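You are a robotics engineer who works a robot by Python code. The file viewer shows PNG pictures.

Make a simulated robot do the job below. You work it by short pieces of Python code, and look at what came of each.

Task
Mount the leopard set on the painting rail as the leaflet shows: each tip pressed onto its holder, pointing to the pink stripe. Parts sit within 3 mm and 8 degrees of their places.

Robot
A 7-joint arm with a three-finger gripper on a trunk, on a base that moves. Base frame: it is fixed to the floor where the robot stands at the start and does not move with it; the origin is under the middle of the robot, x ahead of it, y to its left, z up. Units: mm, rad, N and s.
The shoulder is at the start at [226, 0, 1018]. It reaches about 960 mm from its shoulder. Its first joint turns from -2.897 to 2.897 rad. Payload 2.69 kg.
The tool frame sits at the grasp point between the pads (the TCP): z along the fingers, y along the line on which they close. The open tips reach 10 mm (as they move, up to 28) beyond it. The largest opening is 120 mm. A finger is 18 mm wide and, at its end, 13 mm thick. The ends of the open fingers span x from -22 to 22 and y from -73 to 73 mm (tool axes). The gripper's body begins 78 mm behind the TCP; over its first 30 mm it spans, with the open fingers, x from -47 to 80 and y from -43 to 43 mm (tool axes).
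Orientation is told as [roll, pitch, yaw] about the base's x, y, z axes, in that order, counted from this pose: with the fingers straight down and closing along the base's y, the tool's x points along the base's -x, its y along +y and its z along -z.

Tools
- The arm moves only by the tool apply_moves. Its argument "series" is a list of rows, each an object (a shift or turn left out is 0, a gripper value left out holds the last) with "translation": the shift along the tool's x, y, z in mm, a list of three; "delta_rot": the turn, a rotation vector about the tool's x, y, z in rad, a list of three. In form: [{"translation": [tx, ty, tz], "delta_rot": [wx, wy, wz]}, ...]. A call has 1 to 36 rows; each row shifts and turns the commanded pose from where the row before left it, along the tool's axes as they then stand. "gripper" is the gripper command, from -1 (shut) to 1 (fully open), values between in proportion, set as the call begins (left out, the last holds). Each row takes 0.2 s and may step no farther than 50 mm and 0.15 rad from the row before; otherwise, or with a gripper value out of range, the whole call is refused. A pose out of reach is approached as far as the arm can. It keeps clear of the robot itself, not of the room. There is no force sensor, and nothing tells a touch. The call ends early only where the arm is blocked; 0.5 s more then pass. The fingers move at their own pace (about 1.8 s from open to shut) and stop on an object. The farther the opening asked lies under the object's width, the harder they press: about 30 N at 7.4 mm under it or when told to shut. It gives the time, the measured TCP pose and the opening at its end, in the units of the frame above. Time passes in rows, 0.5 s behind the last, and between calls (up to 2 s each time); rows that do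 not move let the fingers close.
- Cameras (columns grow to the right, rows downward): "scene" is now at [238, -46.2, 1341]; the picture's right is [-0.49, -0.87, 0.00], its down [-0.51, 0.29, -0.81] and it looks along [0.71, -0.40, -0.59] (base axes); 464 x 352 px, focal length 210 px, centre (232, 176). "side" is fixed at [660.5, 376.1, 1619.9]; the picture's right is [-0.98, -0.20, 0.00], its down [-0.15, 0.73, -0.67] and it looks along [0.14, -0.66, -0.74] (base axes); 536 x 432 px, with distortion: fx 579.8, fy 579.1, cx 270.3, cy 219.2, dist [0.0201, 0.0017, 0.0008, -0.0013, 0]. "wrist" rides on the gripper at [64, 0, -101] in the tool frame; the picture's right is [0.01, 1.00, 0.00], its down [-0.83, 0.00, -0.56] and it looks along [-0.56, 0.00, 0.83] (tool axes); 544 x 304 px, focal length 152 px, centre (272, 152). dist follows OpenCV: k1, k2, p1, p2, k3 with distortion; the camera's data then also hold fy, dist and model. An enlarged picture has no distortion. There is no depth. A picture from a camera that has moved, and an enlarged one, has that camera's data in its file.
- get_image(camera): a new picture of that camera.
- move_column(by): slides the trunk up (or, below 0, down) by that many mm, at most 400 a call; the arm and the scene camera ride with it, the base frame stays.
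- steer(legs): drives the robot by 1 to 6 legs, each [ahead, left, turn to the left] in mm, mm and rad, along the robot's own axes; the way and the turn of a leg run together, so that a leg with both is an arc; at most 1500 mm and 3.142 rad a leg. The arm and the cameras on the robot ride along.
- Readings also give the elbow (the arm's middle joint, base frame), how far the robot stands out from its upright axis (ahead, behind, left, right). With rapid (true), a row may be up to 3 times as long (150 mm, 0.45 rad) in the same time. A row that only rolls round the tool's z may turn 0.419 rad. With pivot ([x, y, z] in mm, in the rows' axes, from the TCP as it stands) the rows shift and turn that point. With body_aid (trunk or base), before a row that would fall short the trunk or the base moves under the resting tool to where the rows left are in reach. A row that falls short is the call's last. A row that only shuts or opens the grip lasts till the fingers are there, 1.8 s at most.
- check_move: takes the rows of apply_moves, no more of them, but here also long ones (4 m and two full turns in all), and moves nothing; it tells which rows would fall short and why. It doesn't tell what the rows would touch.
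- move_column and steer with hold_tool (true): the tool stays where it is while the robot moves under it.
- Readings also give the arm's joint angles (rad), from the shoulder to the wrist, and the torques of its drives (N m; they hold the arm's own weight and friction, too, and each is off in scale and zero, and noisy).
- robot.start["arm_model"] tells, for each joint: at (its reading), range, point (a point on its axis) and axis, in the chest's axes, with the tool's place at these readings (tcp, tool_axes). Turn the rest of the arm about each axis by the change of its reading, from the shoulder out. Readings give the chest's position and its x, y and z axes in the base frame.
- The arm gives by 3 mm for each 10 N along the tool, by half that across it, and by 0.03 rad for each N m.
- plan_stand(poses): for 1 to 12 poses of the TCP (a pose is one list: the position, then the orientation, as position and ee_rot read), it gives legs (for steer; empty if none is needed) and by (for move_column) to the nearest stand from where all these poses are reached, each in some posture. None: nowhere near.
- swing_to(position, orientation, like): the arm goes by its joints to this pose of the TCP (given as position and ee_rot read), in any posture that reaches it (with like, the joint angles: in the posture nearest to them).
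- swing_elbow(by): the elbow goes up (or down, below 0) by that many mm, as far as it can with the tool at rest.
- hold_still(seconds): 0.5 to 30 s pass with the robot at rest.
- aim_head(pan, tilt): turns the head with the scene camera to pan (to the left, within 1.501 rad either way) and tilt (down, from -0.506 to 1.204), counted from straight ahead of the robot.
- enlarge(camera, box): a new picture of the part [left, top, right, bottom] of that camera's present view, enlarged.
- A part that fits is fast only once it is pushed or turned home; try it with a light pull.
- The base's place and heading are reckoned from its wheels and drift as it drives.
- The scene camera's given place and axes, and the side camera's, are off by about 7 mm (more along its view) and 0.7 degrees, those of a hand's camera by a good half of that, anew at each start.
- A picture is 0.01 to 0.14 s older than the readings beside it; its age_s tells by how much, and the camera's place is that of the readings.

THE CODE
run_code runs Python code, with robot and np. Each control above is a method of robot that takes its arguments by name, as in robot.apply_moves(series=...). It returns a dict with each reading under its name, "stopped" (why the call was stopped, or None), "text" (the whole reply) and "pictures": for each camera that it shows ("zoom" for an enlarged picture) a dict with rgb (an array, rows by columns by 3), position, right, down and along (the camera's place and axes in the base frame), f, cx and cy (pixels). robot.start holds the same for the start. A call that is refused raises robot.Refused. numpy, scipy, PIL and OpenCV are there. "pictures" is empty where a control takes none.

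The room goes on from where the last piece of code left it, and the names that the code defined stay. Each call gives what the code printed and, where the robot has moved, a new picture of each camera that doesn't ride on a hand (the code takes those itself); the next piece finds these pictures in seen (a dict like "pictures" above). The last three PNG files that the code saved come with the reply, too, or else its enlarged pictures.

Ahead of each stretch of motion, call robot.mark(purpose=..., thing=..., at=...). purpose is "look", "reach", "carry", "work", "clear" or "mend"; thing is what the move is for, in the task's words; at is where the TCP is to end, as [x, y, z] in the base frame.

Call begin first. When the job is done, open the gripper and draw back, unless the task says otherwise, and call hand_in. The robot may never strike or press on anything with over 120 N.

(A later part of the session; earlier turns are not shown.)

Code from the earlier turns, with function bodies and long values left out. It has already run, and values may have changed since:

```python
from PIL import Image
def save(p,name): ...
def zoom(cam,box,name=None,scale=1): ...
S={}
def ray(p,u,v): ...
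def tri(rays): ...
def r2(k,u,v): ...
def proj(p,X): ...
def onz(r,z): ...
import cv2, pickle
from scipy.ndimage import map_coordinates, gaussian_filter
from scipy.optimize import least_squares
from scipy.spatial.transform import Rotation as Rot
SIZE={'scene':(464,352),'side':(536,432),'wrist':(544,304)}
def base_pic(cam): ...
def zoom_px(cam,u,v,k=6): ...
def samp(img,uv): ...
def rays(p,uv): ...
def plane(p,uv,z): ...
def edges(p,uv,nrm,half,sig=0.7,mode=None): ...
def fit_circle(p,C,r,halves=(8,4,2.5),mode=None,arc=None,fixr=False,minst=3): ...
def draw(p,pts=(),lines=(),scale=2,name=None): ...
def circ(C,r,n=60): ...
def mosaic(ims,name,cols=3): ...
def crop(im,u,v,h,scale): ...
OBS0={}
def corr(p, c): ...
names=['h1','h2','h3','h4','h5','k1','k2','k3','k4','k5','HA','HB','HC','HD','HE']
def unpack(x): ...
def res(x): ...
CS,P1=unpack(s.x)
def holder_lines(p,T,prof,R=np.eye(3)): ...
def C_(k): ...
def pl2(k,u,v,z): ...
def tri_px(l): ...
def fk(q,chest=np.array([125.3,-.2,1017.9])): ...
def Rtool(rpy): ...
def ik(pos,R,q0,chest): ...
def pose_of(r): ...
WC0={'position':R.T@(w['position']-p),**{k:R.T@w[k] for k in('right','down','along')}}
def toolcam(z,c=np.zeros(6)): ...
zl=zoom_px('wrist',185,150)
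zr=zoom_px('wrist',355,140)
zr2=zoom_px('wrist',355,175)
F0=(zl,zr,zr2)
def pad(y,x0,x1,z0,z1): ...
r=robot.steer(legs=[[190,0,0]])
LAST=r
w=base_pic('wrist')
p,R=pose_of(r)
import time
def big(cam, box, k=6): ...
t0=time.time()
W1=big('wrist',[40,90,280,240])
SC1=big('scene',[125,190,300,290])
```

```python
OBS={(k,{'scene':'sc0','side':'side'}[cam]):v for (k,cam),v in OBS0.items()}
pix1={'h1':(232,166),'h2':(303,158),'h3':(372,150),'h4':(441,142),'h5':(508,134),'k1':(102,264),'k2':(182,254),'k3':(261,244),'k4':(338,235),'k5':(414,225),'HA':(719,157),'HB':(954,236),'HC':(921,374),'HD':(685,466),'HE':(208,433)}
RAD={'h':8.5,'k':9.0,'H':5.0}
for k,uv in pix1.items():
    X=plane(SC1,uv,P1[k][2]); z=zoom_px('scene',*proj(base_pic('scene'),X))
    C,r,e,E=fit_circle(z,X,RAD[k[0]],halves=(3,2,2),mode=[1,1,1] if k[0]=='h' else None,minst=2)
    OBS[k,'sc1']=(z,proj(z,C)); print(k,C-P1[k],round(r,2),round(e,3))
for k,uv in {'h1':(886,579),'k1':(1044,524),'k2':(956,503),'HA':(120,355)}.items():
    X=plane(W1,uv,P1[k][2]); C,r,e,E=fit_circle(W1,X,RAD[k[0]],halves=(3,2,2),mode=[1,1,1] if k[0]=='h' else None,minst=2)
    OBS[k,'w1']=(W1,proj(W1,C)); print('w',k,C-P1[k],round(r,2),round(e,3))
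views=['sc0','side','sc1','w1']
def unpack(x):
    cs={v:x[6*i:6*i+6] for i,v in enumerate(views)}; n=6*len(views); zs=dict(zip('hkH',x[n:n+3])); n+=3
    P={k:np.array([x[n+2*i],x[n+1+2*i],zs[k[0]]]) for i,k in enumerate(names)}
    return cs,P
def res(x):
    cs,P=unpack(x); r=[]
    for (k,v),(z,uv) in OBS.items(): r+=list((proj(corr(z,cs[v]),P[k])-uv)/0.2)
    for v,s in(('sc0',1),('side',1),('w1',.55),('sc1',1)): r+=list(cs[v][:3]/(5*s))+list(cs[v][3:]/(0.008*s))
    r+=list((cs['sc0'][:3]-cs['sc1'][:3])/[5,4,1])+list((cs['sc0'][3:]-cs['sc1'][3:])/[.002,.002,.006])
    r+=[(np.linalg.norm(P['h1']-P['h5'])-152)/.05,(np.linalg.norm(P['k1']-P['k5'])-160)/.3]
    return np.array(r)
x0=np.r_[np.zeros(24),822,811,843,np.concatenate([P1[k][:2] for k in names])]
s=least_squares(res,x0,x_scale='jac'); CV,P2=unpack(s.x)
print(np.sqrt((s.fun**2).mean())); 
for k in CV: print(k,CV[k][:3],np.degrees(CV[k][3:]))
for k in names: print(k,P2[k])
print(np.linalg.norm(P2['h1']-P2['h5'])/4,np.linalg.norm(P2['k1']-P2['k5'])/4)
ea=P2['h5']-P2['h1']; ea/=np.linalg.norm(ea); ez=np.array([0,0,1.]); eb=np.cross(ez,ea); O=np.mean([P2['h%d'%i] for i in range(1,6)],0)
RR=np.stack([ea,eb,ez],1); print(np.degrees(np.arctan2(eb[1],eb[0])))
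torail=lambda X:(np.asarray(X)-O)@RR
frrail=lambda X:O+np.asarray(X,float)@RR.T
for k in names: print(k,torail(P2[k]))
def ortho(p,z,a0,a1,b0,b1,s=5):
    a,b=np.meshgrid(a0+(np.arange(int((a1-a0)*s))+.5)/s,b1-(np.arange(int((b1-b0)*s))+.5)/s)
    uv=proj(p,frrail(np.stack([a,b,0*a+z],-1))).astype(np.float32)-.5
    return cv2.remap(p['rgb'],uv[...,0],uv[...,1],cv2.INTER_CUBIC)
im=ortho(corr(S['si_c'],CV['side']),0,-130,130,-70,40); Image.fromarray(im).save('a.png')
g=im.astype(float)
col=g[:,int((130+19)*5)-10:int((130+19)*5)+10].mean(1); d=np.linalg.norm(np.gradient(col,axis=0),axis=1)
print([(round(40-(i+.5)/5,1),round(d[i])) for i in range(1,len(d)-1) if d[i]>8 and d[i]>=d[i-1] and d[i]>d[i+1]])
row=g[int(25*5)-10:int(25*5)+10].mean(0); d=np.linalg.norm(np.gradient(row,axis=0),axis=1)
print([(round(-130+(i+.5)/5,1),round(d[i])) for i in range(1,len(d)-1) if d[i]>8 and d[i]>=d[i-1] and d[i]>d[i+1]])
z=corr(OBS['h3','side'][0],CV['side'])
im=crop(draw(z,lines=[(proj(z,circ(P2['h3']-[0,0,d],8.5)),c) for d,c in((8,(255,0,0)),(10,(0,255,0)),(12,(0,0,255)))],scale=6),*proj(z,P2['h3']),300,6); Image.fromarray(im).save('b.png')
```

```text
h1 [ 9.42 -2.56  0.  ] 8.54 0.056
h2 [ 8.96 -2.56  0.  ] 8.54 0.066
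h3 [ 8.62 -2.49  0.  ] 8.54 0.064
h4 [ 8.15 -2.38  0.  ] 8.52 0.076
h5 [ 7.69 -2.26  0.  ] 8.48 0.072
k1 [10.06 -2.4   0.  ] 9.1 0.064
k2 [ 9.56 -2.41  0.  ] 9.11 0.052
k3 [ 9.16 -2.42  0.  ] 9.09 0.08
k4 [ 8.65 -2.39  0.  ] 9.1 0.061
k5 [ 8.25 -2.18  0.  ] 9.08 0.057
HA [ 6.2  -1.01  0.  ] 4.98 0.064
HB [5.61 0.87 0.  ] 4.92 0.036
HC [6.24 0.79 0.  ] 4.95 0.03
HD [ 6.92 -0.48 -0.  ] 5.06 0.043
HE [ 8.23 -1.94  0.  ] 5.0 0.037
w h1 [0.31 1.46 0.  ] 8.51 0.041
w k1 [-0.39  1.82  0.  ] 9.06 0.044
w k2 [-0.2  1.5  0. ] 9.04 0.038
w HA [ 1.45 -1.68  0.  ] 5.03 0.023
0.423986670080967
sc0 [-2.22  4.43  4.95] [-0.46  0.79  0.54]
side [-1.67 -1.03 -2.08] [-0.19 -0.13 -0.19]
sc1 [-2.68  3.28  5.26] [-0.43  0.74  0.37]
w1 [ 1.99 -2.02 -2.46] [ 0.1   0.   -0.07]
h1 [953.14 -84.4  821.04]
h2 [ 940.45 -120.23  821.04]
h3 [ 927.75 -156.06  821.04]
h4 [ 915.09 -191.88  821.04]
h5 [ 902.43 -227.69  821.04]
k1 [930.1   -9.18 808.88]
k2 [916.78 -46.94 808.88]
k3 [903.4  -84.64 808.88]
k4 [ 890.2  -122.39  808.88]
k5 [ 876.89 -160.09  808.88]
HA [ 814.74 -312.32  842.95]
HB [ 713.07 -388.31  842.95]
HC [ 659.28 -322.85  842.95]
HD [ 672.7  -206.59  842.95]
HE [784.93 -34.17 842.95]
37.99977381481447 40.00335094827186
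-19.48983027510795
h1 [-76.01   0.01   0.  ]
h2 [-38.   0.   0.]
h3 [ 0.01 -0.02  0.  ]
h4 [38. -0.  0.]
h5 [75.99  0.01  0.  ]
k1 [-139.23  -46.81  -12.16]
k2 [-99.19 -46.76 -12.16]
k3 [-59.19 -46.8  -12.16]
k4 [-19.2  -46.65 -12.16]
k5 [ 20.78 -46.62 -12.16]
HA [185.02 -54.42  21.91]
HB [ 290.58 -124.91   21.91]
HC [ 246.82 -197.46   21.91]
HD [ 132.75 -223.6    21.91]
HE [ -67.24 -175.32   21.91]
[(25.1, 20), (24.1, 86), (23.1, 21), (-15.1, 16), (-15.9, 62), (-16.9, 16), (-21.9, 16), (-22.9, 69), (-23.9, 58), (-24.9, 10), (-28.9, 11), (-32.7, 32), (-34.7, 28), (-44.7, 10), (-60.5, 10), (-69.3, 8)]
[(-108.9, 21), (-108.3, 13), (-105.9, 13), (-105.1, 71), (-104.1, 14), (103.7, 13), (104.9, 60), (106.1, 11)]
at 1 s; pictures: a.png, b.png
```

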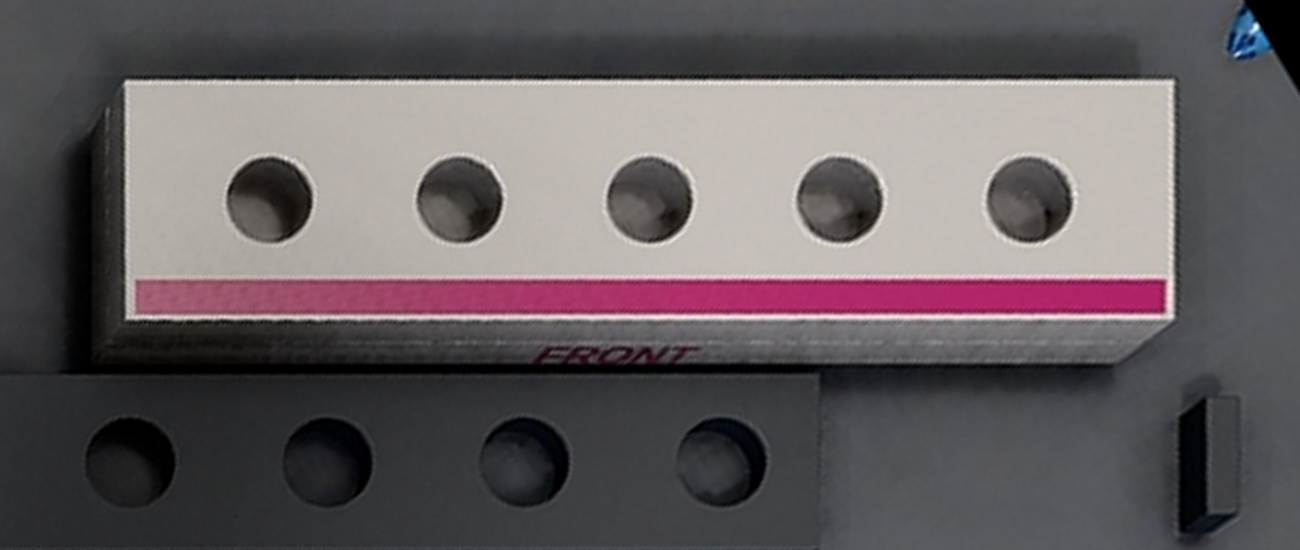

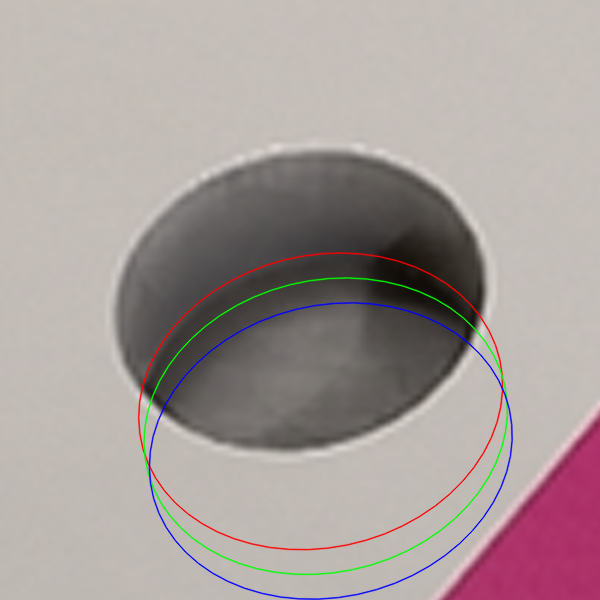

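```python
YAW0=np.arctan2(eb[1],eb[0])
CMD={'p':np.array([695.5,157.2,1027.5]),'R':Rtool([0,0.001,-0.001])}
def Ryaw(y,tilt=(0,0)): return Rot.from_rotvec([tilt[0],tilt[1],0]).as_matrix()@Rtool([0,0,y])
def make_path(pts,R1=None,blend=30,rot_span=(0,1),vmax=45,acc=14,vend=5,v0=8,dyaw=None):
    P=[CMD['p']]+[np.array(p,float) for p in pts]; D=[P[0]]
    for i in range(1,len(P)-1):
        a,b,c=P[i-1],P[i],P[i+1]; la,lc=np.linalg.norm(b-a),np.linalg.norm(c-b)
        bl=blend[i-1] if hasattr(blend,'__len__') else blend
        ra=min(bl,la*(1 if i==1 else .5)); rc=min(bl,lc*(1 if i==len(P)-2 else .5))
        A=b+(a-b)/la*ra; C=b+(c-b)/lc*rc
        D+=[(1-t)**2*A+2*t*(1-t)*b+t*t*C for t in np.linspace(0,1,25)]
    D.append(P[-1]); D=np.array(D); s=np.r_[0,np.cumsum(np.linalg.norm(np.diff(D,axis=0),axis=1)+1e-9)]
    u=np.linspace(0,1,2001); X=np.stack([np.interp(u*s[-1],s,D[:,k]) for k in range(3)],1)
    Ra=CMD['R']; R1=Ra if R1 is None else R1
    if dyaw is None: rv=Rot.from_matrix(R1@Ra.T).as_rotvec(); dy=0
    else: dy=dyaw; rv=Rot.from_matrix(R1@(Rot.from_rotvec([0,0,dy]).as_matrix()@Ra).T).as_rotvec()
    t=np.clip((u-rot_span[0])/(rot_span[1]-rot_span[0]),0,1); f=.5*t+.5*(3*t*t-2*t**3)
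    ang=np.linalg.norm(rv)+abs(dy)
    dl=np.maximum(np.linalg.norm(np.diff(X,axis=0),axis=1),np.diff(f)*ang*vmax/0.14); L=np.r_[0,np.cumsum(dl)]
    n=1
    while True:
        k=np.arange(n); v=np.minimum(np.minimum(v0+acc*k,vend+acc*(n-1-k)),vmax)
        if v.sum()>=L[-1]: break
        n+=1
    ls=np.cumsum(v)/v.sum()*L[-1]; uu=np.interp(ls,L,u)
    out=[]
    for x in uu:
        ff=np.interp(x,u,f)
        out.append((np.array([np.interp(x,u,X[:,k]) for k in range(3)]),Rot.from_rotvec(rv*ff).as_matrix()@Rot.from_rotvec([0,0,dy*ff]).as_matrix()@Ra))
    return out
def to_rows(path):
    p,R=CMD['p'],CMD['R']; rows=[]
    for q,Q in path:
        rows.append({'translation':(R.T@(q-p)).tolist(),'delta_rot':Rot.from_matrix(R.T@Q).as_rotvec().tolist()}); p,R=q,Q
    return rows
LOG=[]
def run(path,width=None,quiet=False):
    global LAST
    kw={} if width is None else {'gripper':float(np.clip(width/60-1,-1,1))}
    r=robot.apply_moves(series=to_rows(path),**kw); LAST=r
    CMD['p'],CMD['R']=path[-1][0].copy(),path[-1][1].copy()
    p,R=pose_of(r); LOG.append((dict(CMD),r))
    print(len(path),'rows; stopped:',r['stopped'],'cmd',CMD['p'],'meas-cmd',p-CMD['p'],'rot(mrad)',1e3*Rot.from_matrix(R@CMD['R'].T).as_rotvec(),'w',r['gripper_width'])
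    if not quiet: print('  q',r['joint angles'],'tau',r['joint torques'],'chest',r['chest position'])
    return r
def go(pts,R1=None,width=None,**kw): return run(make_path(pts,R1,**kw),width)
def grip(width): return run([(CMD['p'],CMD['R'])],width)
def check(path): return robot.check_move(series=to_rows(path))['text']
T=P2['HE']
path=make_path([[T[0]-5,T[1]+10,950],[T[0],T[1],890]],Ryaw(YAW0),blend=60,rot_span=(0,.85))
print(check(path))
robot.mark(purpose='reach',thing='first holder',at=[float(T[0]),float(T[1]),843.])
r=run(path,width=36)
W2=big('wrist',[150,40,394,245]); save(W2,'a.png')
```

```text
every row is in reach
10 rows; stopped: None cmd [784.93 -34.17 890.  ] meas-cmd [-0.03 -2.73 -1.7 ] rot(mrad) [-1.49  4.77 -0.83] w 36.5
  q [-1.068, 1.819, 1.381, 2.232, 1.257, 1.566, 2.293] tau [-0.58, 15.0, -7.99, -1.68, 0.01, 0.02, -0.03] chest [321.8, 0.3, 1020.2]
at 4 s; pictures: scene, side, a.png
```

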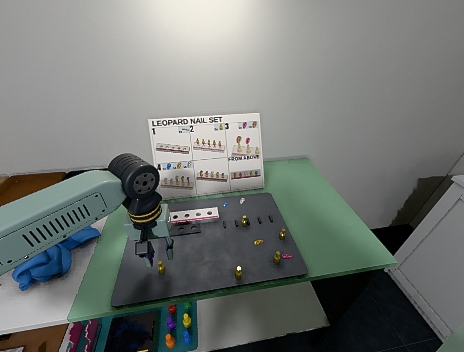

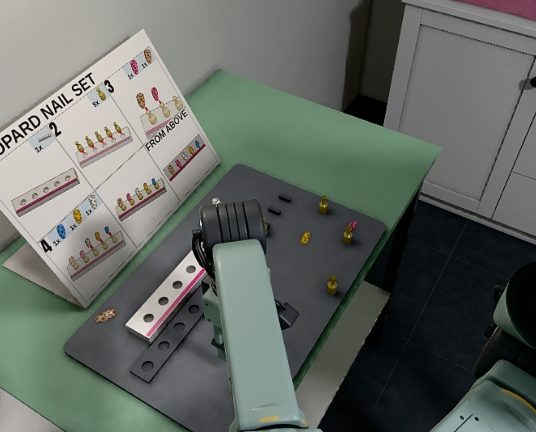

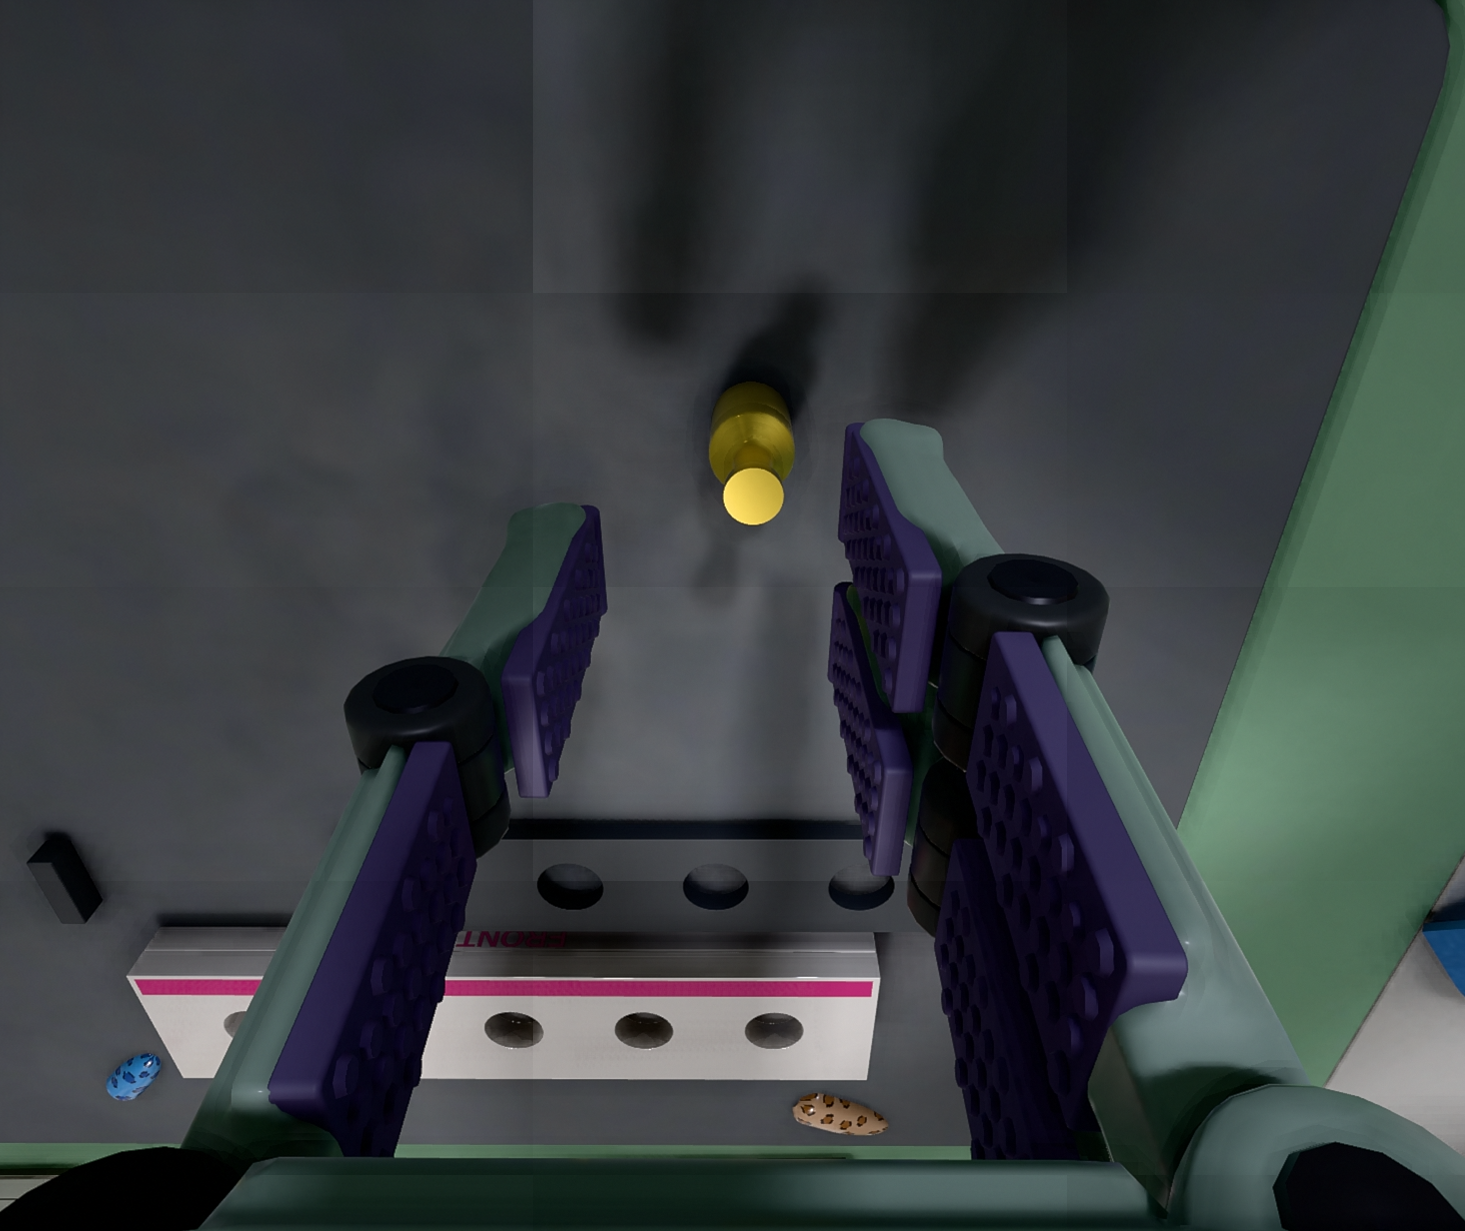

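```python
def seg(A,B,inn,step=2.):
    A,B=np.array(A,float),np.array(B,float); n=max(int(np.linalg.norm(B-A)/step),2); t=((np.arange(n)+.5)/n)[:,None]
    X=A+(B-A)*t; d=(B-A)/np.linalg.norm(B-A)
    return np.stack([frrail(X),frrail(X+.05*d),frrail(X+np.array(inn,float))],1)
def ring(C,r,sgn=1,n=48,arc=(0,360)):
    th=np.radians(np.linspace(arc[0],arc[1],n,endpoint=False)); e=lambda t:np.stack([np.cos(t),np.sin(t),0*t],1)
    return np.stack([C+r*e(th),C+r*e(th+.01),C+(r+.5*sgn)*e(th)],1)
def rail_model(holes=(1,2,3,4,5),rack=(1,2,3,4,5),heads=()):
    M=[(seg([-103,24,0],[103,24,0],[0,-.5,0]),0),(seg([-101,-16,0],[101,-16,0],[0,.5,0]),1),
       (seg([-105,-22,0],[-105,22,0],[.5,0,0],1.),0),(seg([105,-22,0],[105,22,0],[-.5,0,0],1.),0)]
    M+=[(ring(frrail([38*(i-3),0,0]),8.5),0) for i in holes]
    M+=[(ring(P2['k%d'%i],9.05),2) for i in rack]
    M+=[(ring(np.array(C),5,-1),3) for C in heads]
    return np.concatenate([m for m,t in M]),np.concatenate([[t]*len(m) for m,t in M])
def purple(c): return (c[...,2]>c[...,1]*1.28+3)&(c[...,2]>=c[...,0])
def pnp(p,model,c0=np.zeros(6),halves=(14,7,3,2.5),prior=(4,.01),name=None,scale=1,verbose=True,mask=None):
    M,ty=model; c=np.array(c0,float); H,W=p['rgb'].shape[:2]; img=gaussian_filter(p['rgb'].astype(float),(.7,.7,0))
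    for h in halves:
        q=corr(p,c); uv=proj(q,M[:,0]); t=proj(q,M[:,1])-uv; n=np.stack([t[:,1],-t[:,0]],1); n/=np.linalg.norm(n,axis=1,keepdims=True)
        n*=np.sign(((proj(q,M[:,2])-uv)*n).sum(1))[:,None]
        ok=(uv[:,0]>h+4)&(uv[:,0]<W-h-4)&(uv[:,1]>h+4)&(uv[:,1]<H-h-4)&(((M[:,0]-q['position'])@q['along'])>10)
        if mask is not None: ok[ok]&=~mask[uv[ok,1].astype(int),uv[ok,0].astype(int)]
        E=uv.copy(); st=np.zeros(len(uv))
        for tt,mode in((0,[0,1,0]),(1,[-.5,1,-.2]),(2,None),(3,None)):
            m=ok&(ty==tt)
            if m.any(): E[m],st[m]=edges(p,uv[m],n[m],h,mode=mode)
        ci,co=samp(img,E+3*n),samp(img,E-3*n); sat=lambda c:(c.max(-1)-c.min(-1))/(c.max(-1)+8)
        white=(sat(ci)<.14)&(ci[:,0]>=ci[:,1]-3)
        good=np.where(ty==0,white&(st>8)&~purple(co)&(sat(co)<.35),np.where(ty==1,white&(co[:,0]>co[:,1]*1.25)&(co[:,0]>co[:,2]),np.where(ty==2,(st>3)&~purple(ci)&~purple(co)&(sat(ci)<.25),(st>3)&(ci[:,0]>1.5*ci[:,2]))))
        ok&=good
        def f(x): return np.r_[((proj(corr(p,x),M[ok,0])-E[ok])*n[ok]).sum(1)]
        sc=max(h/8,.35)
        def g(x):
            r=f(x)/sc; return np.r_[np.sign(r)*np.sqrt(np.log1p(r*r))*.5,(x-c0)[:3]/prior[0],(x-c0)[3:]/prior[1]]
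        s=least_squares(g,c,x_scale=[1,1,1,.005,.005,.005]); c=s.x
    r=f(c); inl=np.abs(r)<1; sd=np.sqrt(np.diag(np.linalg.inv(s.jac.T@s.jac)))
    if verbose: print('pnp n',ok.sum(),'inl',inl.sum(),'med',np.median(np.abs(r)).round(2),'c',c[:3],1e3*c[3:],'sd',sd[:3],1e3*sd[3:])
    q=corr(p,c)
    if name: draw(q,pts=[(proj(q,M[ok,0])[inl],(0,255,0)),(proj(q,M[ok,0])[~inl],(255,0,0))],scale=scale,name=name)
    return q,c
Q2,c=pnp(W2,rail_model(heads=[P2['HE']]),c0=np.r_[2,-2,-2,0,0,0],name='a.png')
def cam_in(q,p,R): return {'position':R.T@(q['position']-p),**{k:R.T@q[k] for k in('right','down','along')}}
print('vs cmd',cam_in(Q2,CMD['p'],CMD['R'])); print('vs meas',cam_in(Q2,*pose_of(LAST))); print('reported',cam_in(W2,*pose_of(LAST)))
SC2=big('scene',[120,215,195,285]); QS=corr(SC2,CV['sc1'])
draw(QS,lines=holder_lines(QS,P2['HE'],[(0,5),(20,8),(40,8)]),scale=2.5,name='b.png')
```

```text
pnp n 527 inl 526 med 0.16 c [ 4.32 -1.42 -3.1 ] [ 0.42  2.34 -2.35] sd [0.05 0.06 0.17] [0.39 0.48 0.19]
vs cmd {'position': array([ 59.62,  -3.01, -96.3 ]), 'right': array([0., 1., 0.]), 'down': array([-0.83,  0.  , -0.55]), 'along': array([-0.55, -0.  ,  0.83])}
vs meas {'position': array([ 60.9 ,  -0.77, -97.75]), 'right': array([0., 1., 0.]), 'down': array([-0.83,  0.  , -0.55]), 'along': array([-0.55,  0.  ,  0.83])}
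reported {'position': array([  65.45,   -0.89, -100.84]), 'right': array([ 0.,  1., -0.]), 'down': array([-0.83,  0.  , -0.56]), 'along': array([-0.56,  0.  ,  0.83])}
at 4 s; pictures: a.png, b.png
```

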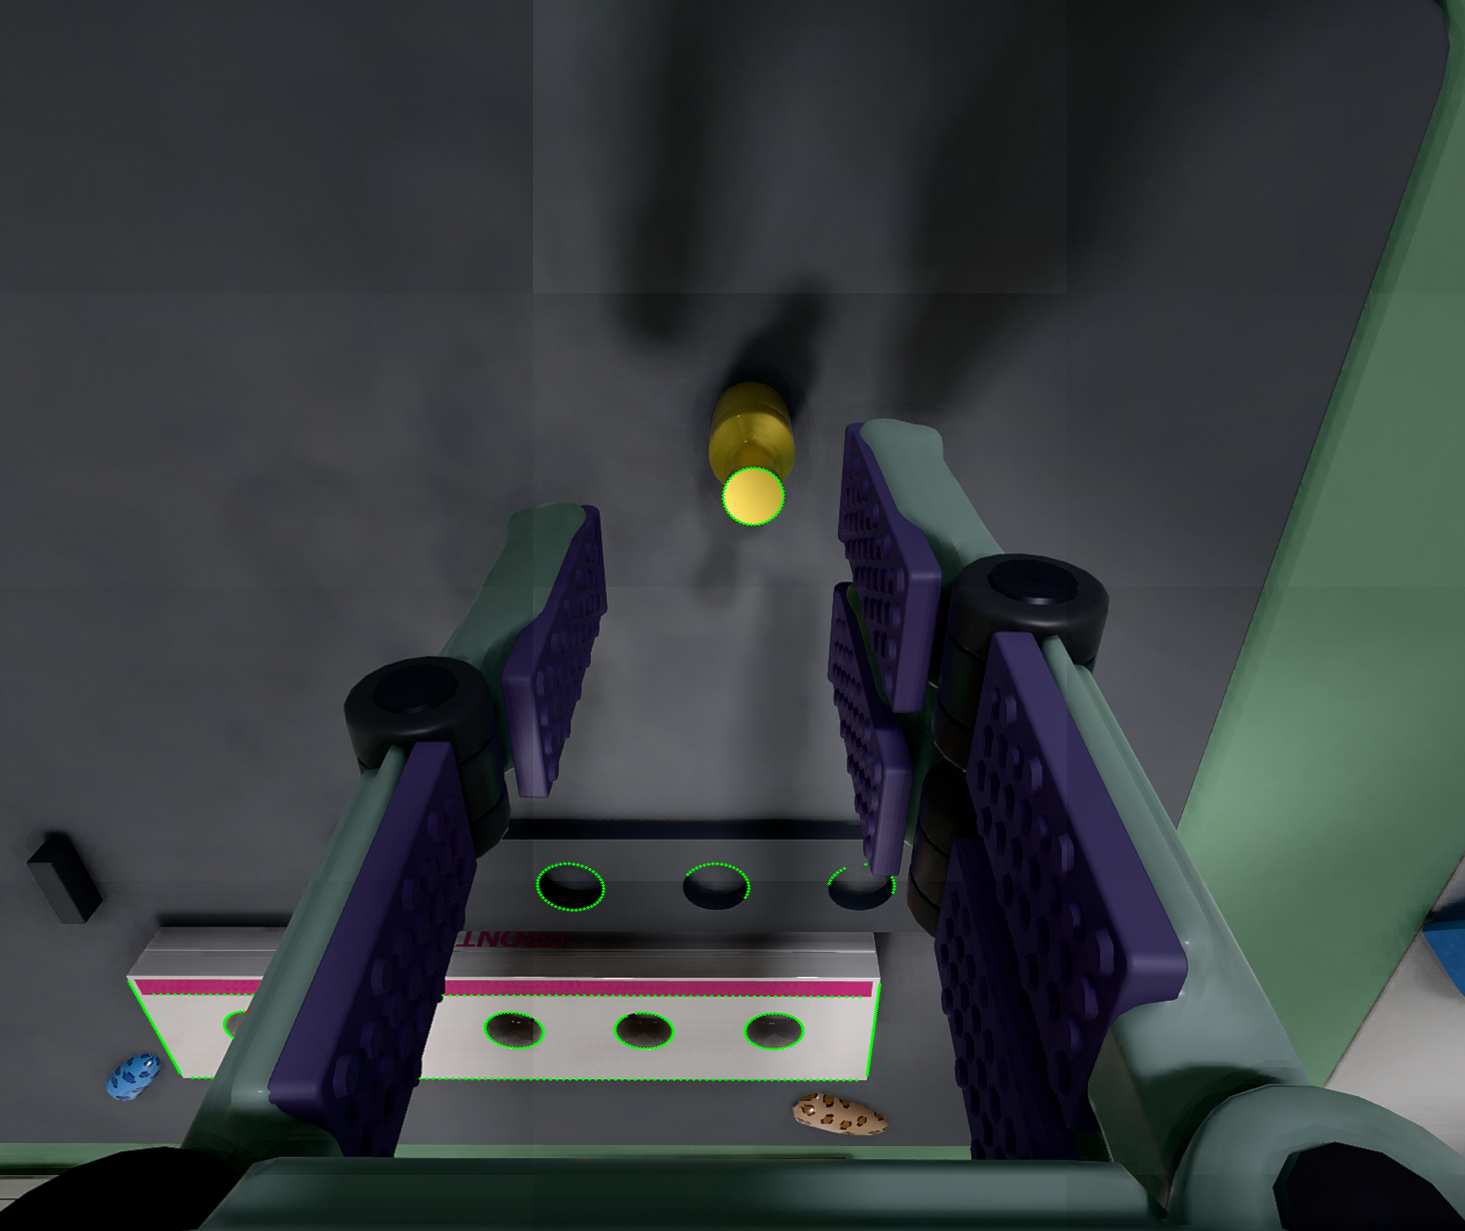

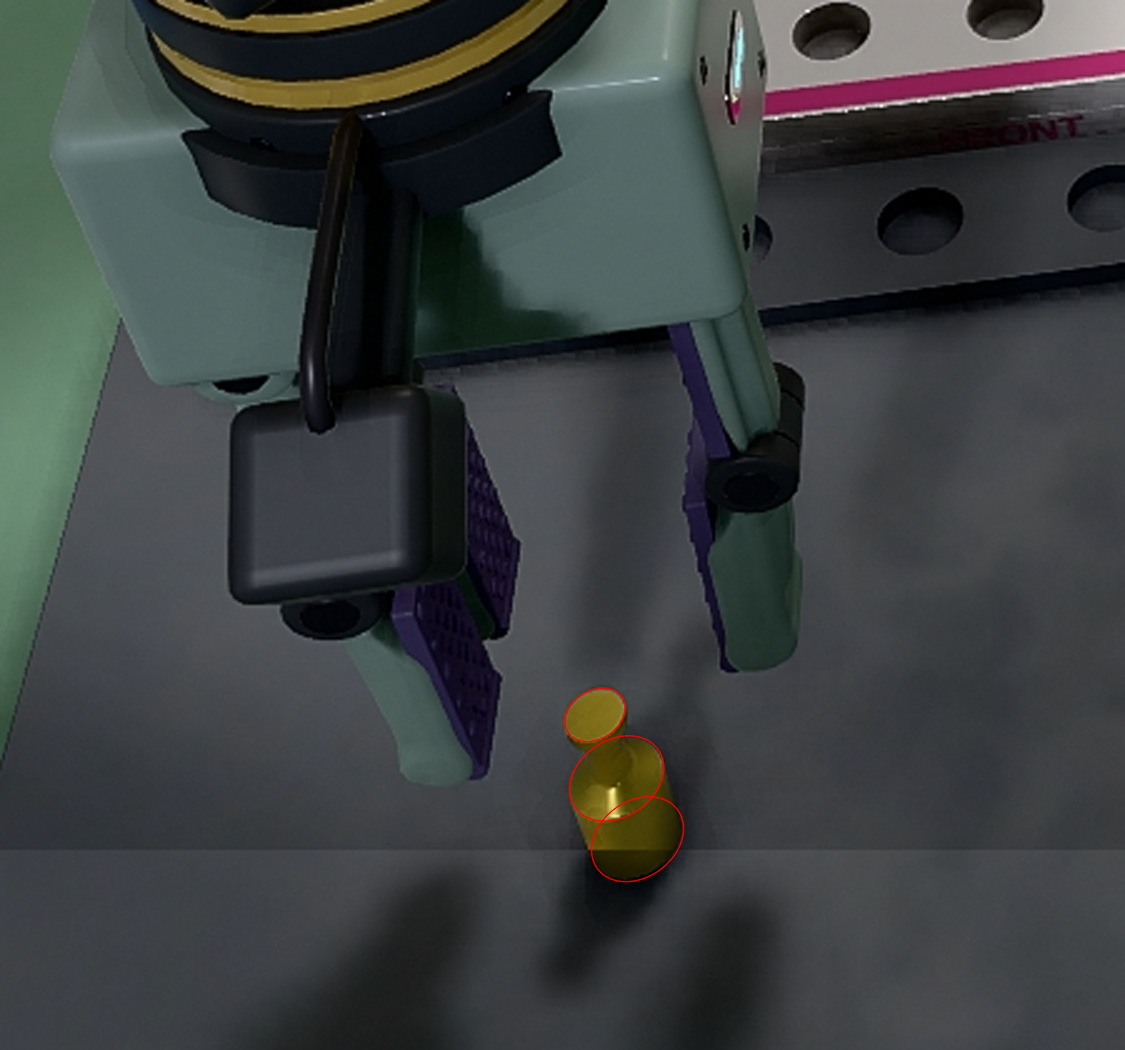

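```python
np.set_printoptions(suppress=True,precision=3,linewidth=160)
print(cam_in(Q2,CMD['p'],CMD['R'])); print(cam_in(Q2,*pose_of(LAST)))
ims=[crop(draw(W2,scale=4),u,v,280,4) for u,v in((585,555),(855,480),(840,630))]; mosaic(ims,'a.png',3)
ims=[crop(draw(SC2,scale=8),u/2.5,v/2.5,280,8) for u,v in((480,725),(505,590),(725,630))]; mosaic(ims,'b.png',3)
```

```text
{'position': array([ 59.625,  -3.011, -96.298]), 'right': array([0.001, 1.   , 0.003]), 'down': array([-0.834,  0.003, -0.551]), 'along': array([-0.552, -0.002,  0.834])}
{'position': array([ 60.897,  -0.775, -97.753]), 'right': array([0.002, 1.   , 0.   ]), 'down': array([-0.832,  0.002, -0.555]), 'along': array([-0.555,  0.001,  0.832])}
at 4 s; pictures: a.png, b.png
```

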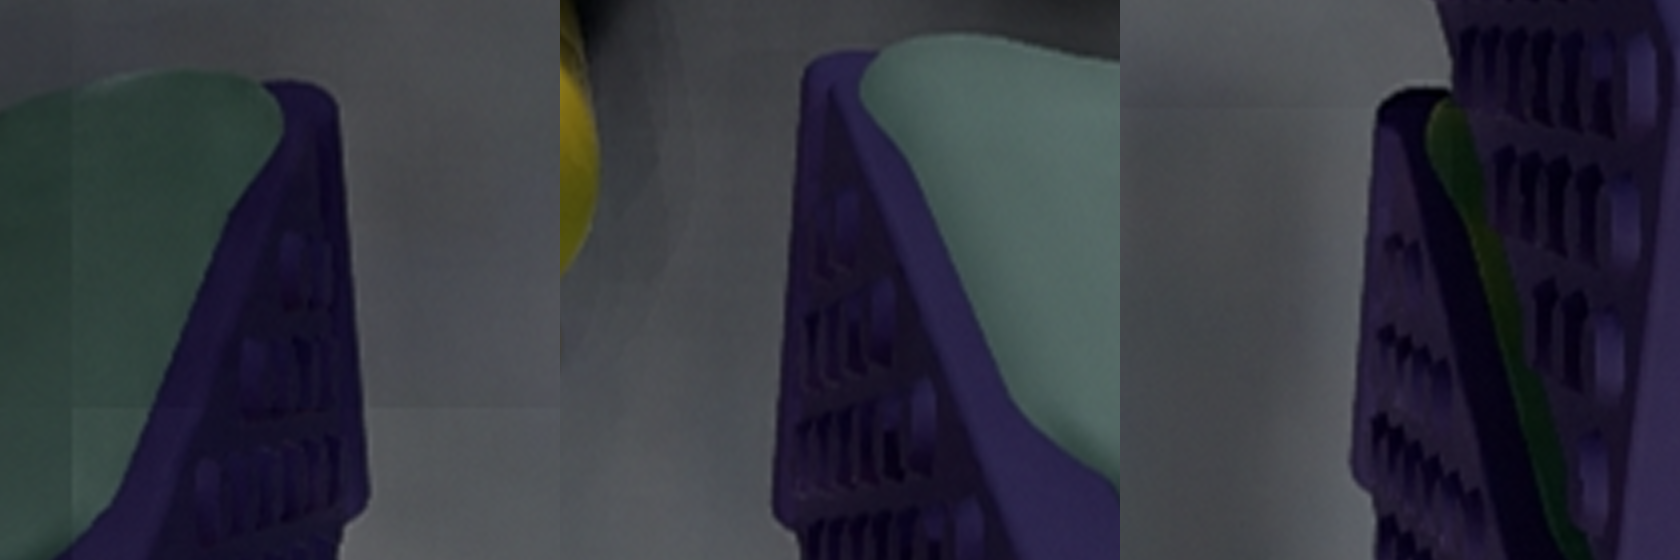

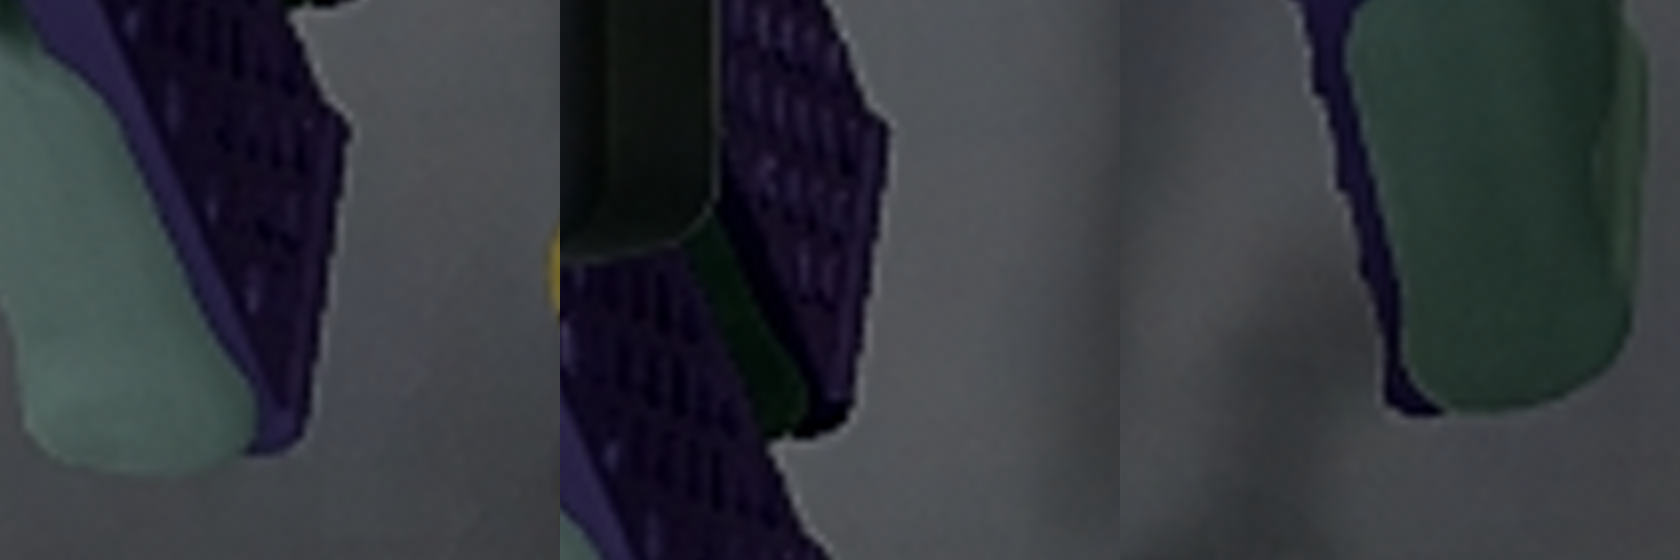

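```python
def padpts(w,zt,b,xo): return np.array([[b,-w/2,zt],[-b,-w/2,zt],[xo+b,w/2,zt],[xo-b,w/2,zt],[-xo+b,w/2,zt],[-xo-b,w/2,zt]])
ow=np.array([[599,511],[607.5,608.75],[845.5,428],[837.75,535],[834,587.5],[827.5,675]])
osn={0:(288.1,267),2:(195,309.4),3:(200.75,271.6),4:(203.5,252.5),5:(208.25,217.25)}
oo=[(0,F0[0],(674,112)),(1,F0[0],(735,318)),(2,F0[1],(456,55)),(3,F0[1],(388,288)),(4,F0[1],(356,400)),(5,F0[2],(301,168))]
WC=cam_in(Q2,CMD['p'],CMD['R'])
def wcam(z,W): q=dict(z); q.update(W); return q
def axes(q): return np.stack([q['right'],q['down'],q['along']],1)
def tool_from(q,W):
    R=axes(q)@axes(W).T; U,_,V=np.linalg.svd(R); R=U@V; return q['position']-R@W['position'],R
def resf(x):
    W=corr(WC,x[:6]); zt,b,xo,dw,dw2=x[6:11]
    P=padpts(36.3+dw,zt,b,xo); r=list(((proj(wcam(W2,W),P)-ow)/1.).ravel())
    Po=padpts(120.1+dw2,10,b,xo)
    for i,z,uv in oo: r+=list((proj(wcam(z,W),Po[i])-np.array(uv)/2)/1.5)
    p,R=tool_from(Q2,W)
    for i,uv in osn.items(): r+=list((proj(QS,p+R@P[i])-uv)/.7)
    r+=list(x[3:6]/.004)+[dw/1.5,dw2/1.5,(xo-13)/.3]
    return np.array(r)
s=least_squares(resf,np.r_[np.zeros(6),27.5,8.3,13,0,0],x_scale='jac'); sd=np.sqrt(np.diag(np.linalg.inv(s.jac.T@s.jac)))
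print(s.x,sd,s.fun.round(1)); WC1=corr(WC,s.x[:6]); print(WC1)
p,R=tool_from(Q2,WC1); print('tool in world',p,'minus cmd',p-CMD['p'],1e3*Rot.from_matrix(R@CMD['R'].T).as_rotvec(),'holder in tool',R.T@(P2['HE']-p))
```

```text
[ 5.227  5.249 -5.355 -0.001  0.    -0.001 28.345  8.481 13.055  0.327  0.21 ] [0.551 0.505 0.506 0.003 0.004 0.002 0.244 0.063 0.081 0.183 0.536] [ 0.5 -0.2  0.1 -0.9  0.1 -0.5  0.1  0.1  0.1 -0.1  0.3  0.5 -0.4 -0.3  0.4  0.6  0.  -0.3  0.   0.  -0.2  0.2  0.1 -0.3  1.  -0.   0.6 -1.5  0.  -0.5  0.
 -0.7  0.3  0.7 -0.1  0.1 -0.3  0.2  0.1  0.2]
{'position': array([  64.852,    2.238, -101.653]), 'right': array([0.002, 1.   , 0.003]), 'down': array([-0.834,  0.004, -0.551]), 'along': array([-0.551, -0.001,  0.834])}
tool in world [788.076 -41.014 884.661] minus cmd [ 3.146 -6.84  -5.339] [-0.633 -0.023 -1.388] holder in tool [ 5.265  5.416 41.706]
at 4 s; pictures: none, as the robot has not moved
```

```python
OFF=p-CMD['p']
ZM=O[2]-18; ZT=28.3
def w2c(X): return np.asarray(X,float)-OFF
def cur_cam(z,p=None,R=None):
    # wrist picture placed in the world from the commanded pose
    p=CMD['p']+OFF if p is None else p; R=CMD['R'] if R is None else R
    q=dict(z); q['position']=p+R@WC1['position']
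    for k in('right','down','along'): q[k]=R@WC1[k]
    return q
def locate(W,model,name='a.png',prior=(3,.006),**kw):
    q,c=pnp(cur_cam(W),model,name=name,prior=prior,**kw); p,R=tool_from(q,WC1)
    print('tool world',p,'minus cmd',p-CMD['p'],'rot mrad',1e3*Rot.from_matrix(R@CMD['R'].T).as_rotvec(),'| minus meas',p-pose_of(LAST)[0])
    return q,p,R
G=np.r_[P2['HE'][:2],ZM+12+ZT]-CMD['R']@[0,.5,0]
r=go([w2c(G)],vmax=25,acc=8,vend=4)
W3=big('wrist',[150,90,394,245])
Q3,p,R=locate(W3,rail_model(heads=[P2['HE']])); print('holder top in tool',R.T@(P2['HE']-p))
```

```text
5 rows; stopped: None cmd [781.618 -27.804 848.678] meas-cmd [ 1.982  0.004 -1.178] rot(mrad) [-2.16   2.887 -0.835] w 36.5
  q [-1.086, 1.77, 1.473, 2.271, 1.353, 1.517, 2.29] tau [-0.37, 15.68, -7.8, -0.73, 0.06, 0.05, -0.04] chest [321.8, 0.2, 1020.2]
pnp n 275 inl 260 med 0.24 c [0.82  1.299 1.216] [-0.239  0.755 -0.697] sd [0.066 0.053 0.203] [0.463 0.596 0.276]
tool world [785.49  -33.412 844.514] minus cmd [ 3.872 -5.608 -4.163] rot mrad [-0.239  0.755 -0.697] | minus meas [ 1.89  -5.612 -2.986]
holder top in tool [ 0.272 -0.904  1.564]
at 5 s; pictures: scene, side, a.png
```

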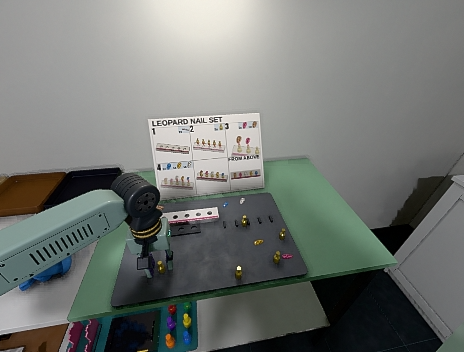

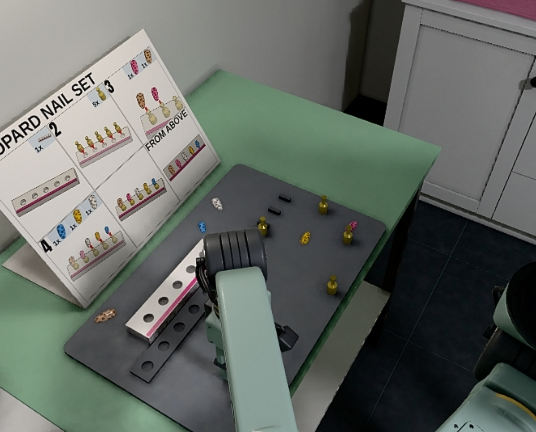

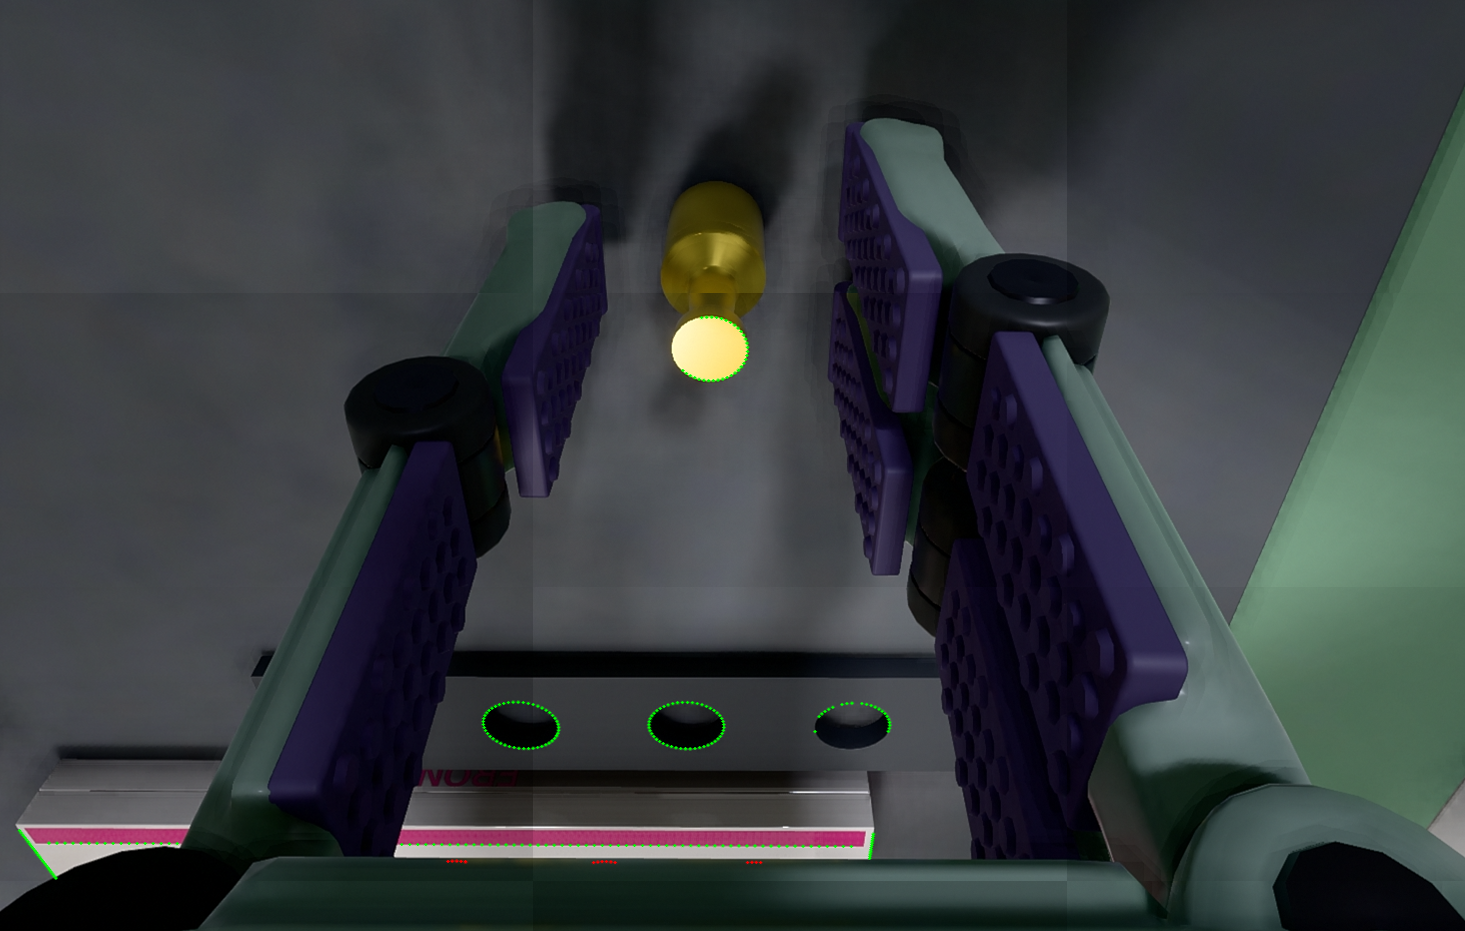

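```python
r=grip(7)
W4=big('wrist',[150,90,394,245])
Q4,p,R=locate(W4,rail_model(holes=()),name='b.png',prior=(1.5,.002))
T4=wcam(W4,WC1)
draw(T4,lines=[(proj(T4,circ([0,.5,1.5+d],r_)),(255,0,0)) for d,r_ in((0,5),(20,8),(40,8))],scale=1,name='b.png')
im=draw(T4,scale=3)[300:1400,1600:2750]; Image.fromarray(im).save('a.png')
```

```text
1 rows; stopped: None cmd [781.618 -27.804 848.678] meas-cmd [ 1.982  0.004 -1.278] rot(mrad) [-2.16   2.887 -0.835] w 15.3
  q [-1.086, 1.77, 1.473, 2.271, 1.353, 1.517, 2.29] tau [-0.11, 15.55, -7.65, -1.25, -0.03, 0.08, 0.0] chest [321.8, 0.3, 1020.2]
pnp n 205 inl 204 med 0.13 c [1.086 1.614 1.226] [-0.291  1.461 -2.121] sd [0.217 0.18  0.317] [0.641 1.231 0.759]
tool world [785.651 -33.189 844.484] minus cmd [ 4.033 -5.384 -4.194] rot mrad [-0.291  1.461 -2.121] | minus meas [ 2.051 -5.389 -2.916]
at 6 s; pictures: scene, side, b.png, a.png
```

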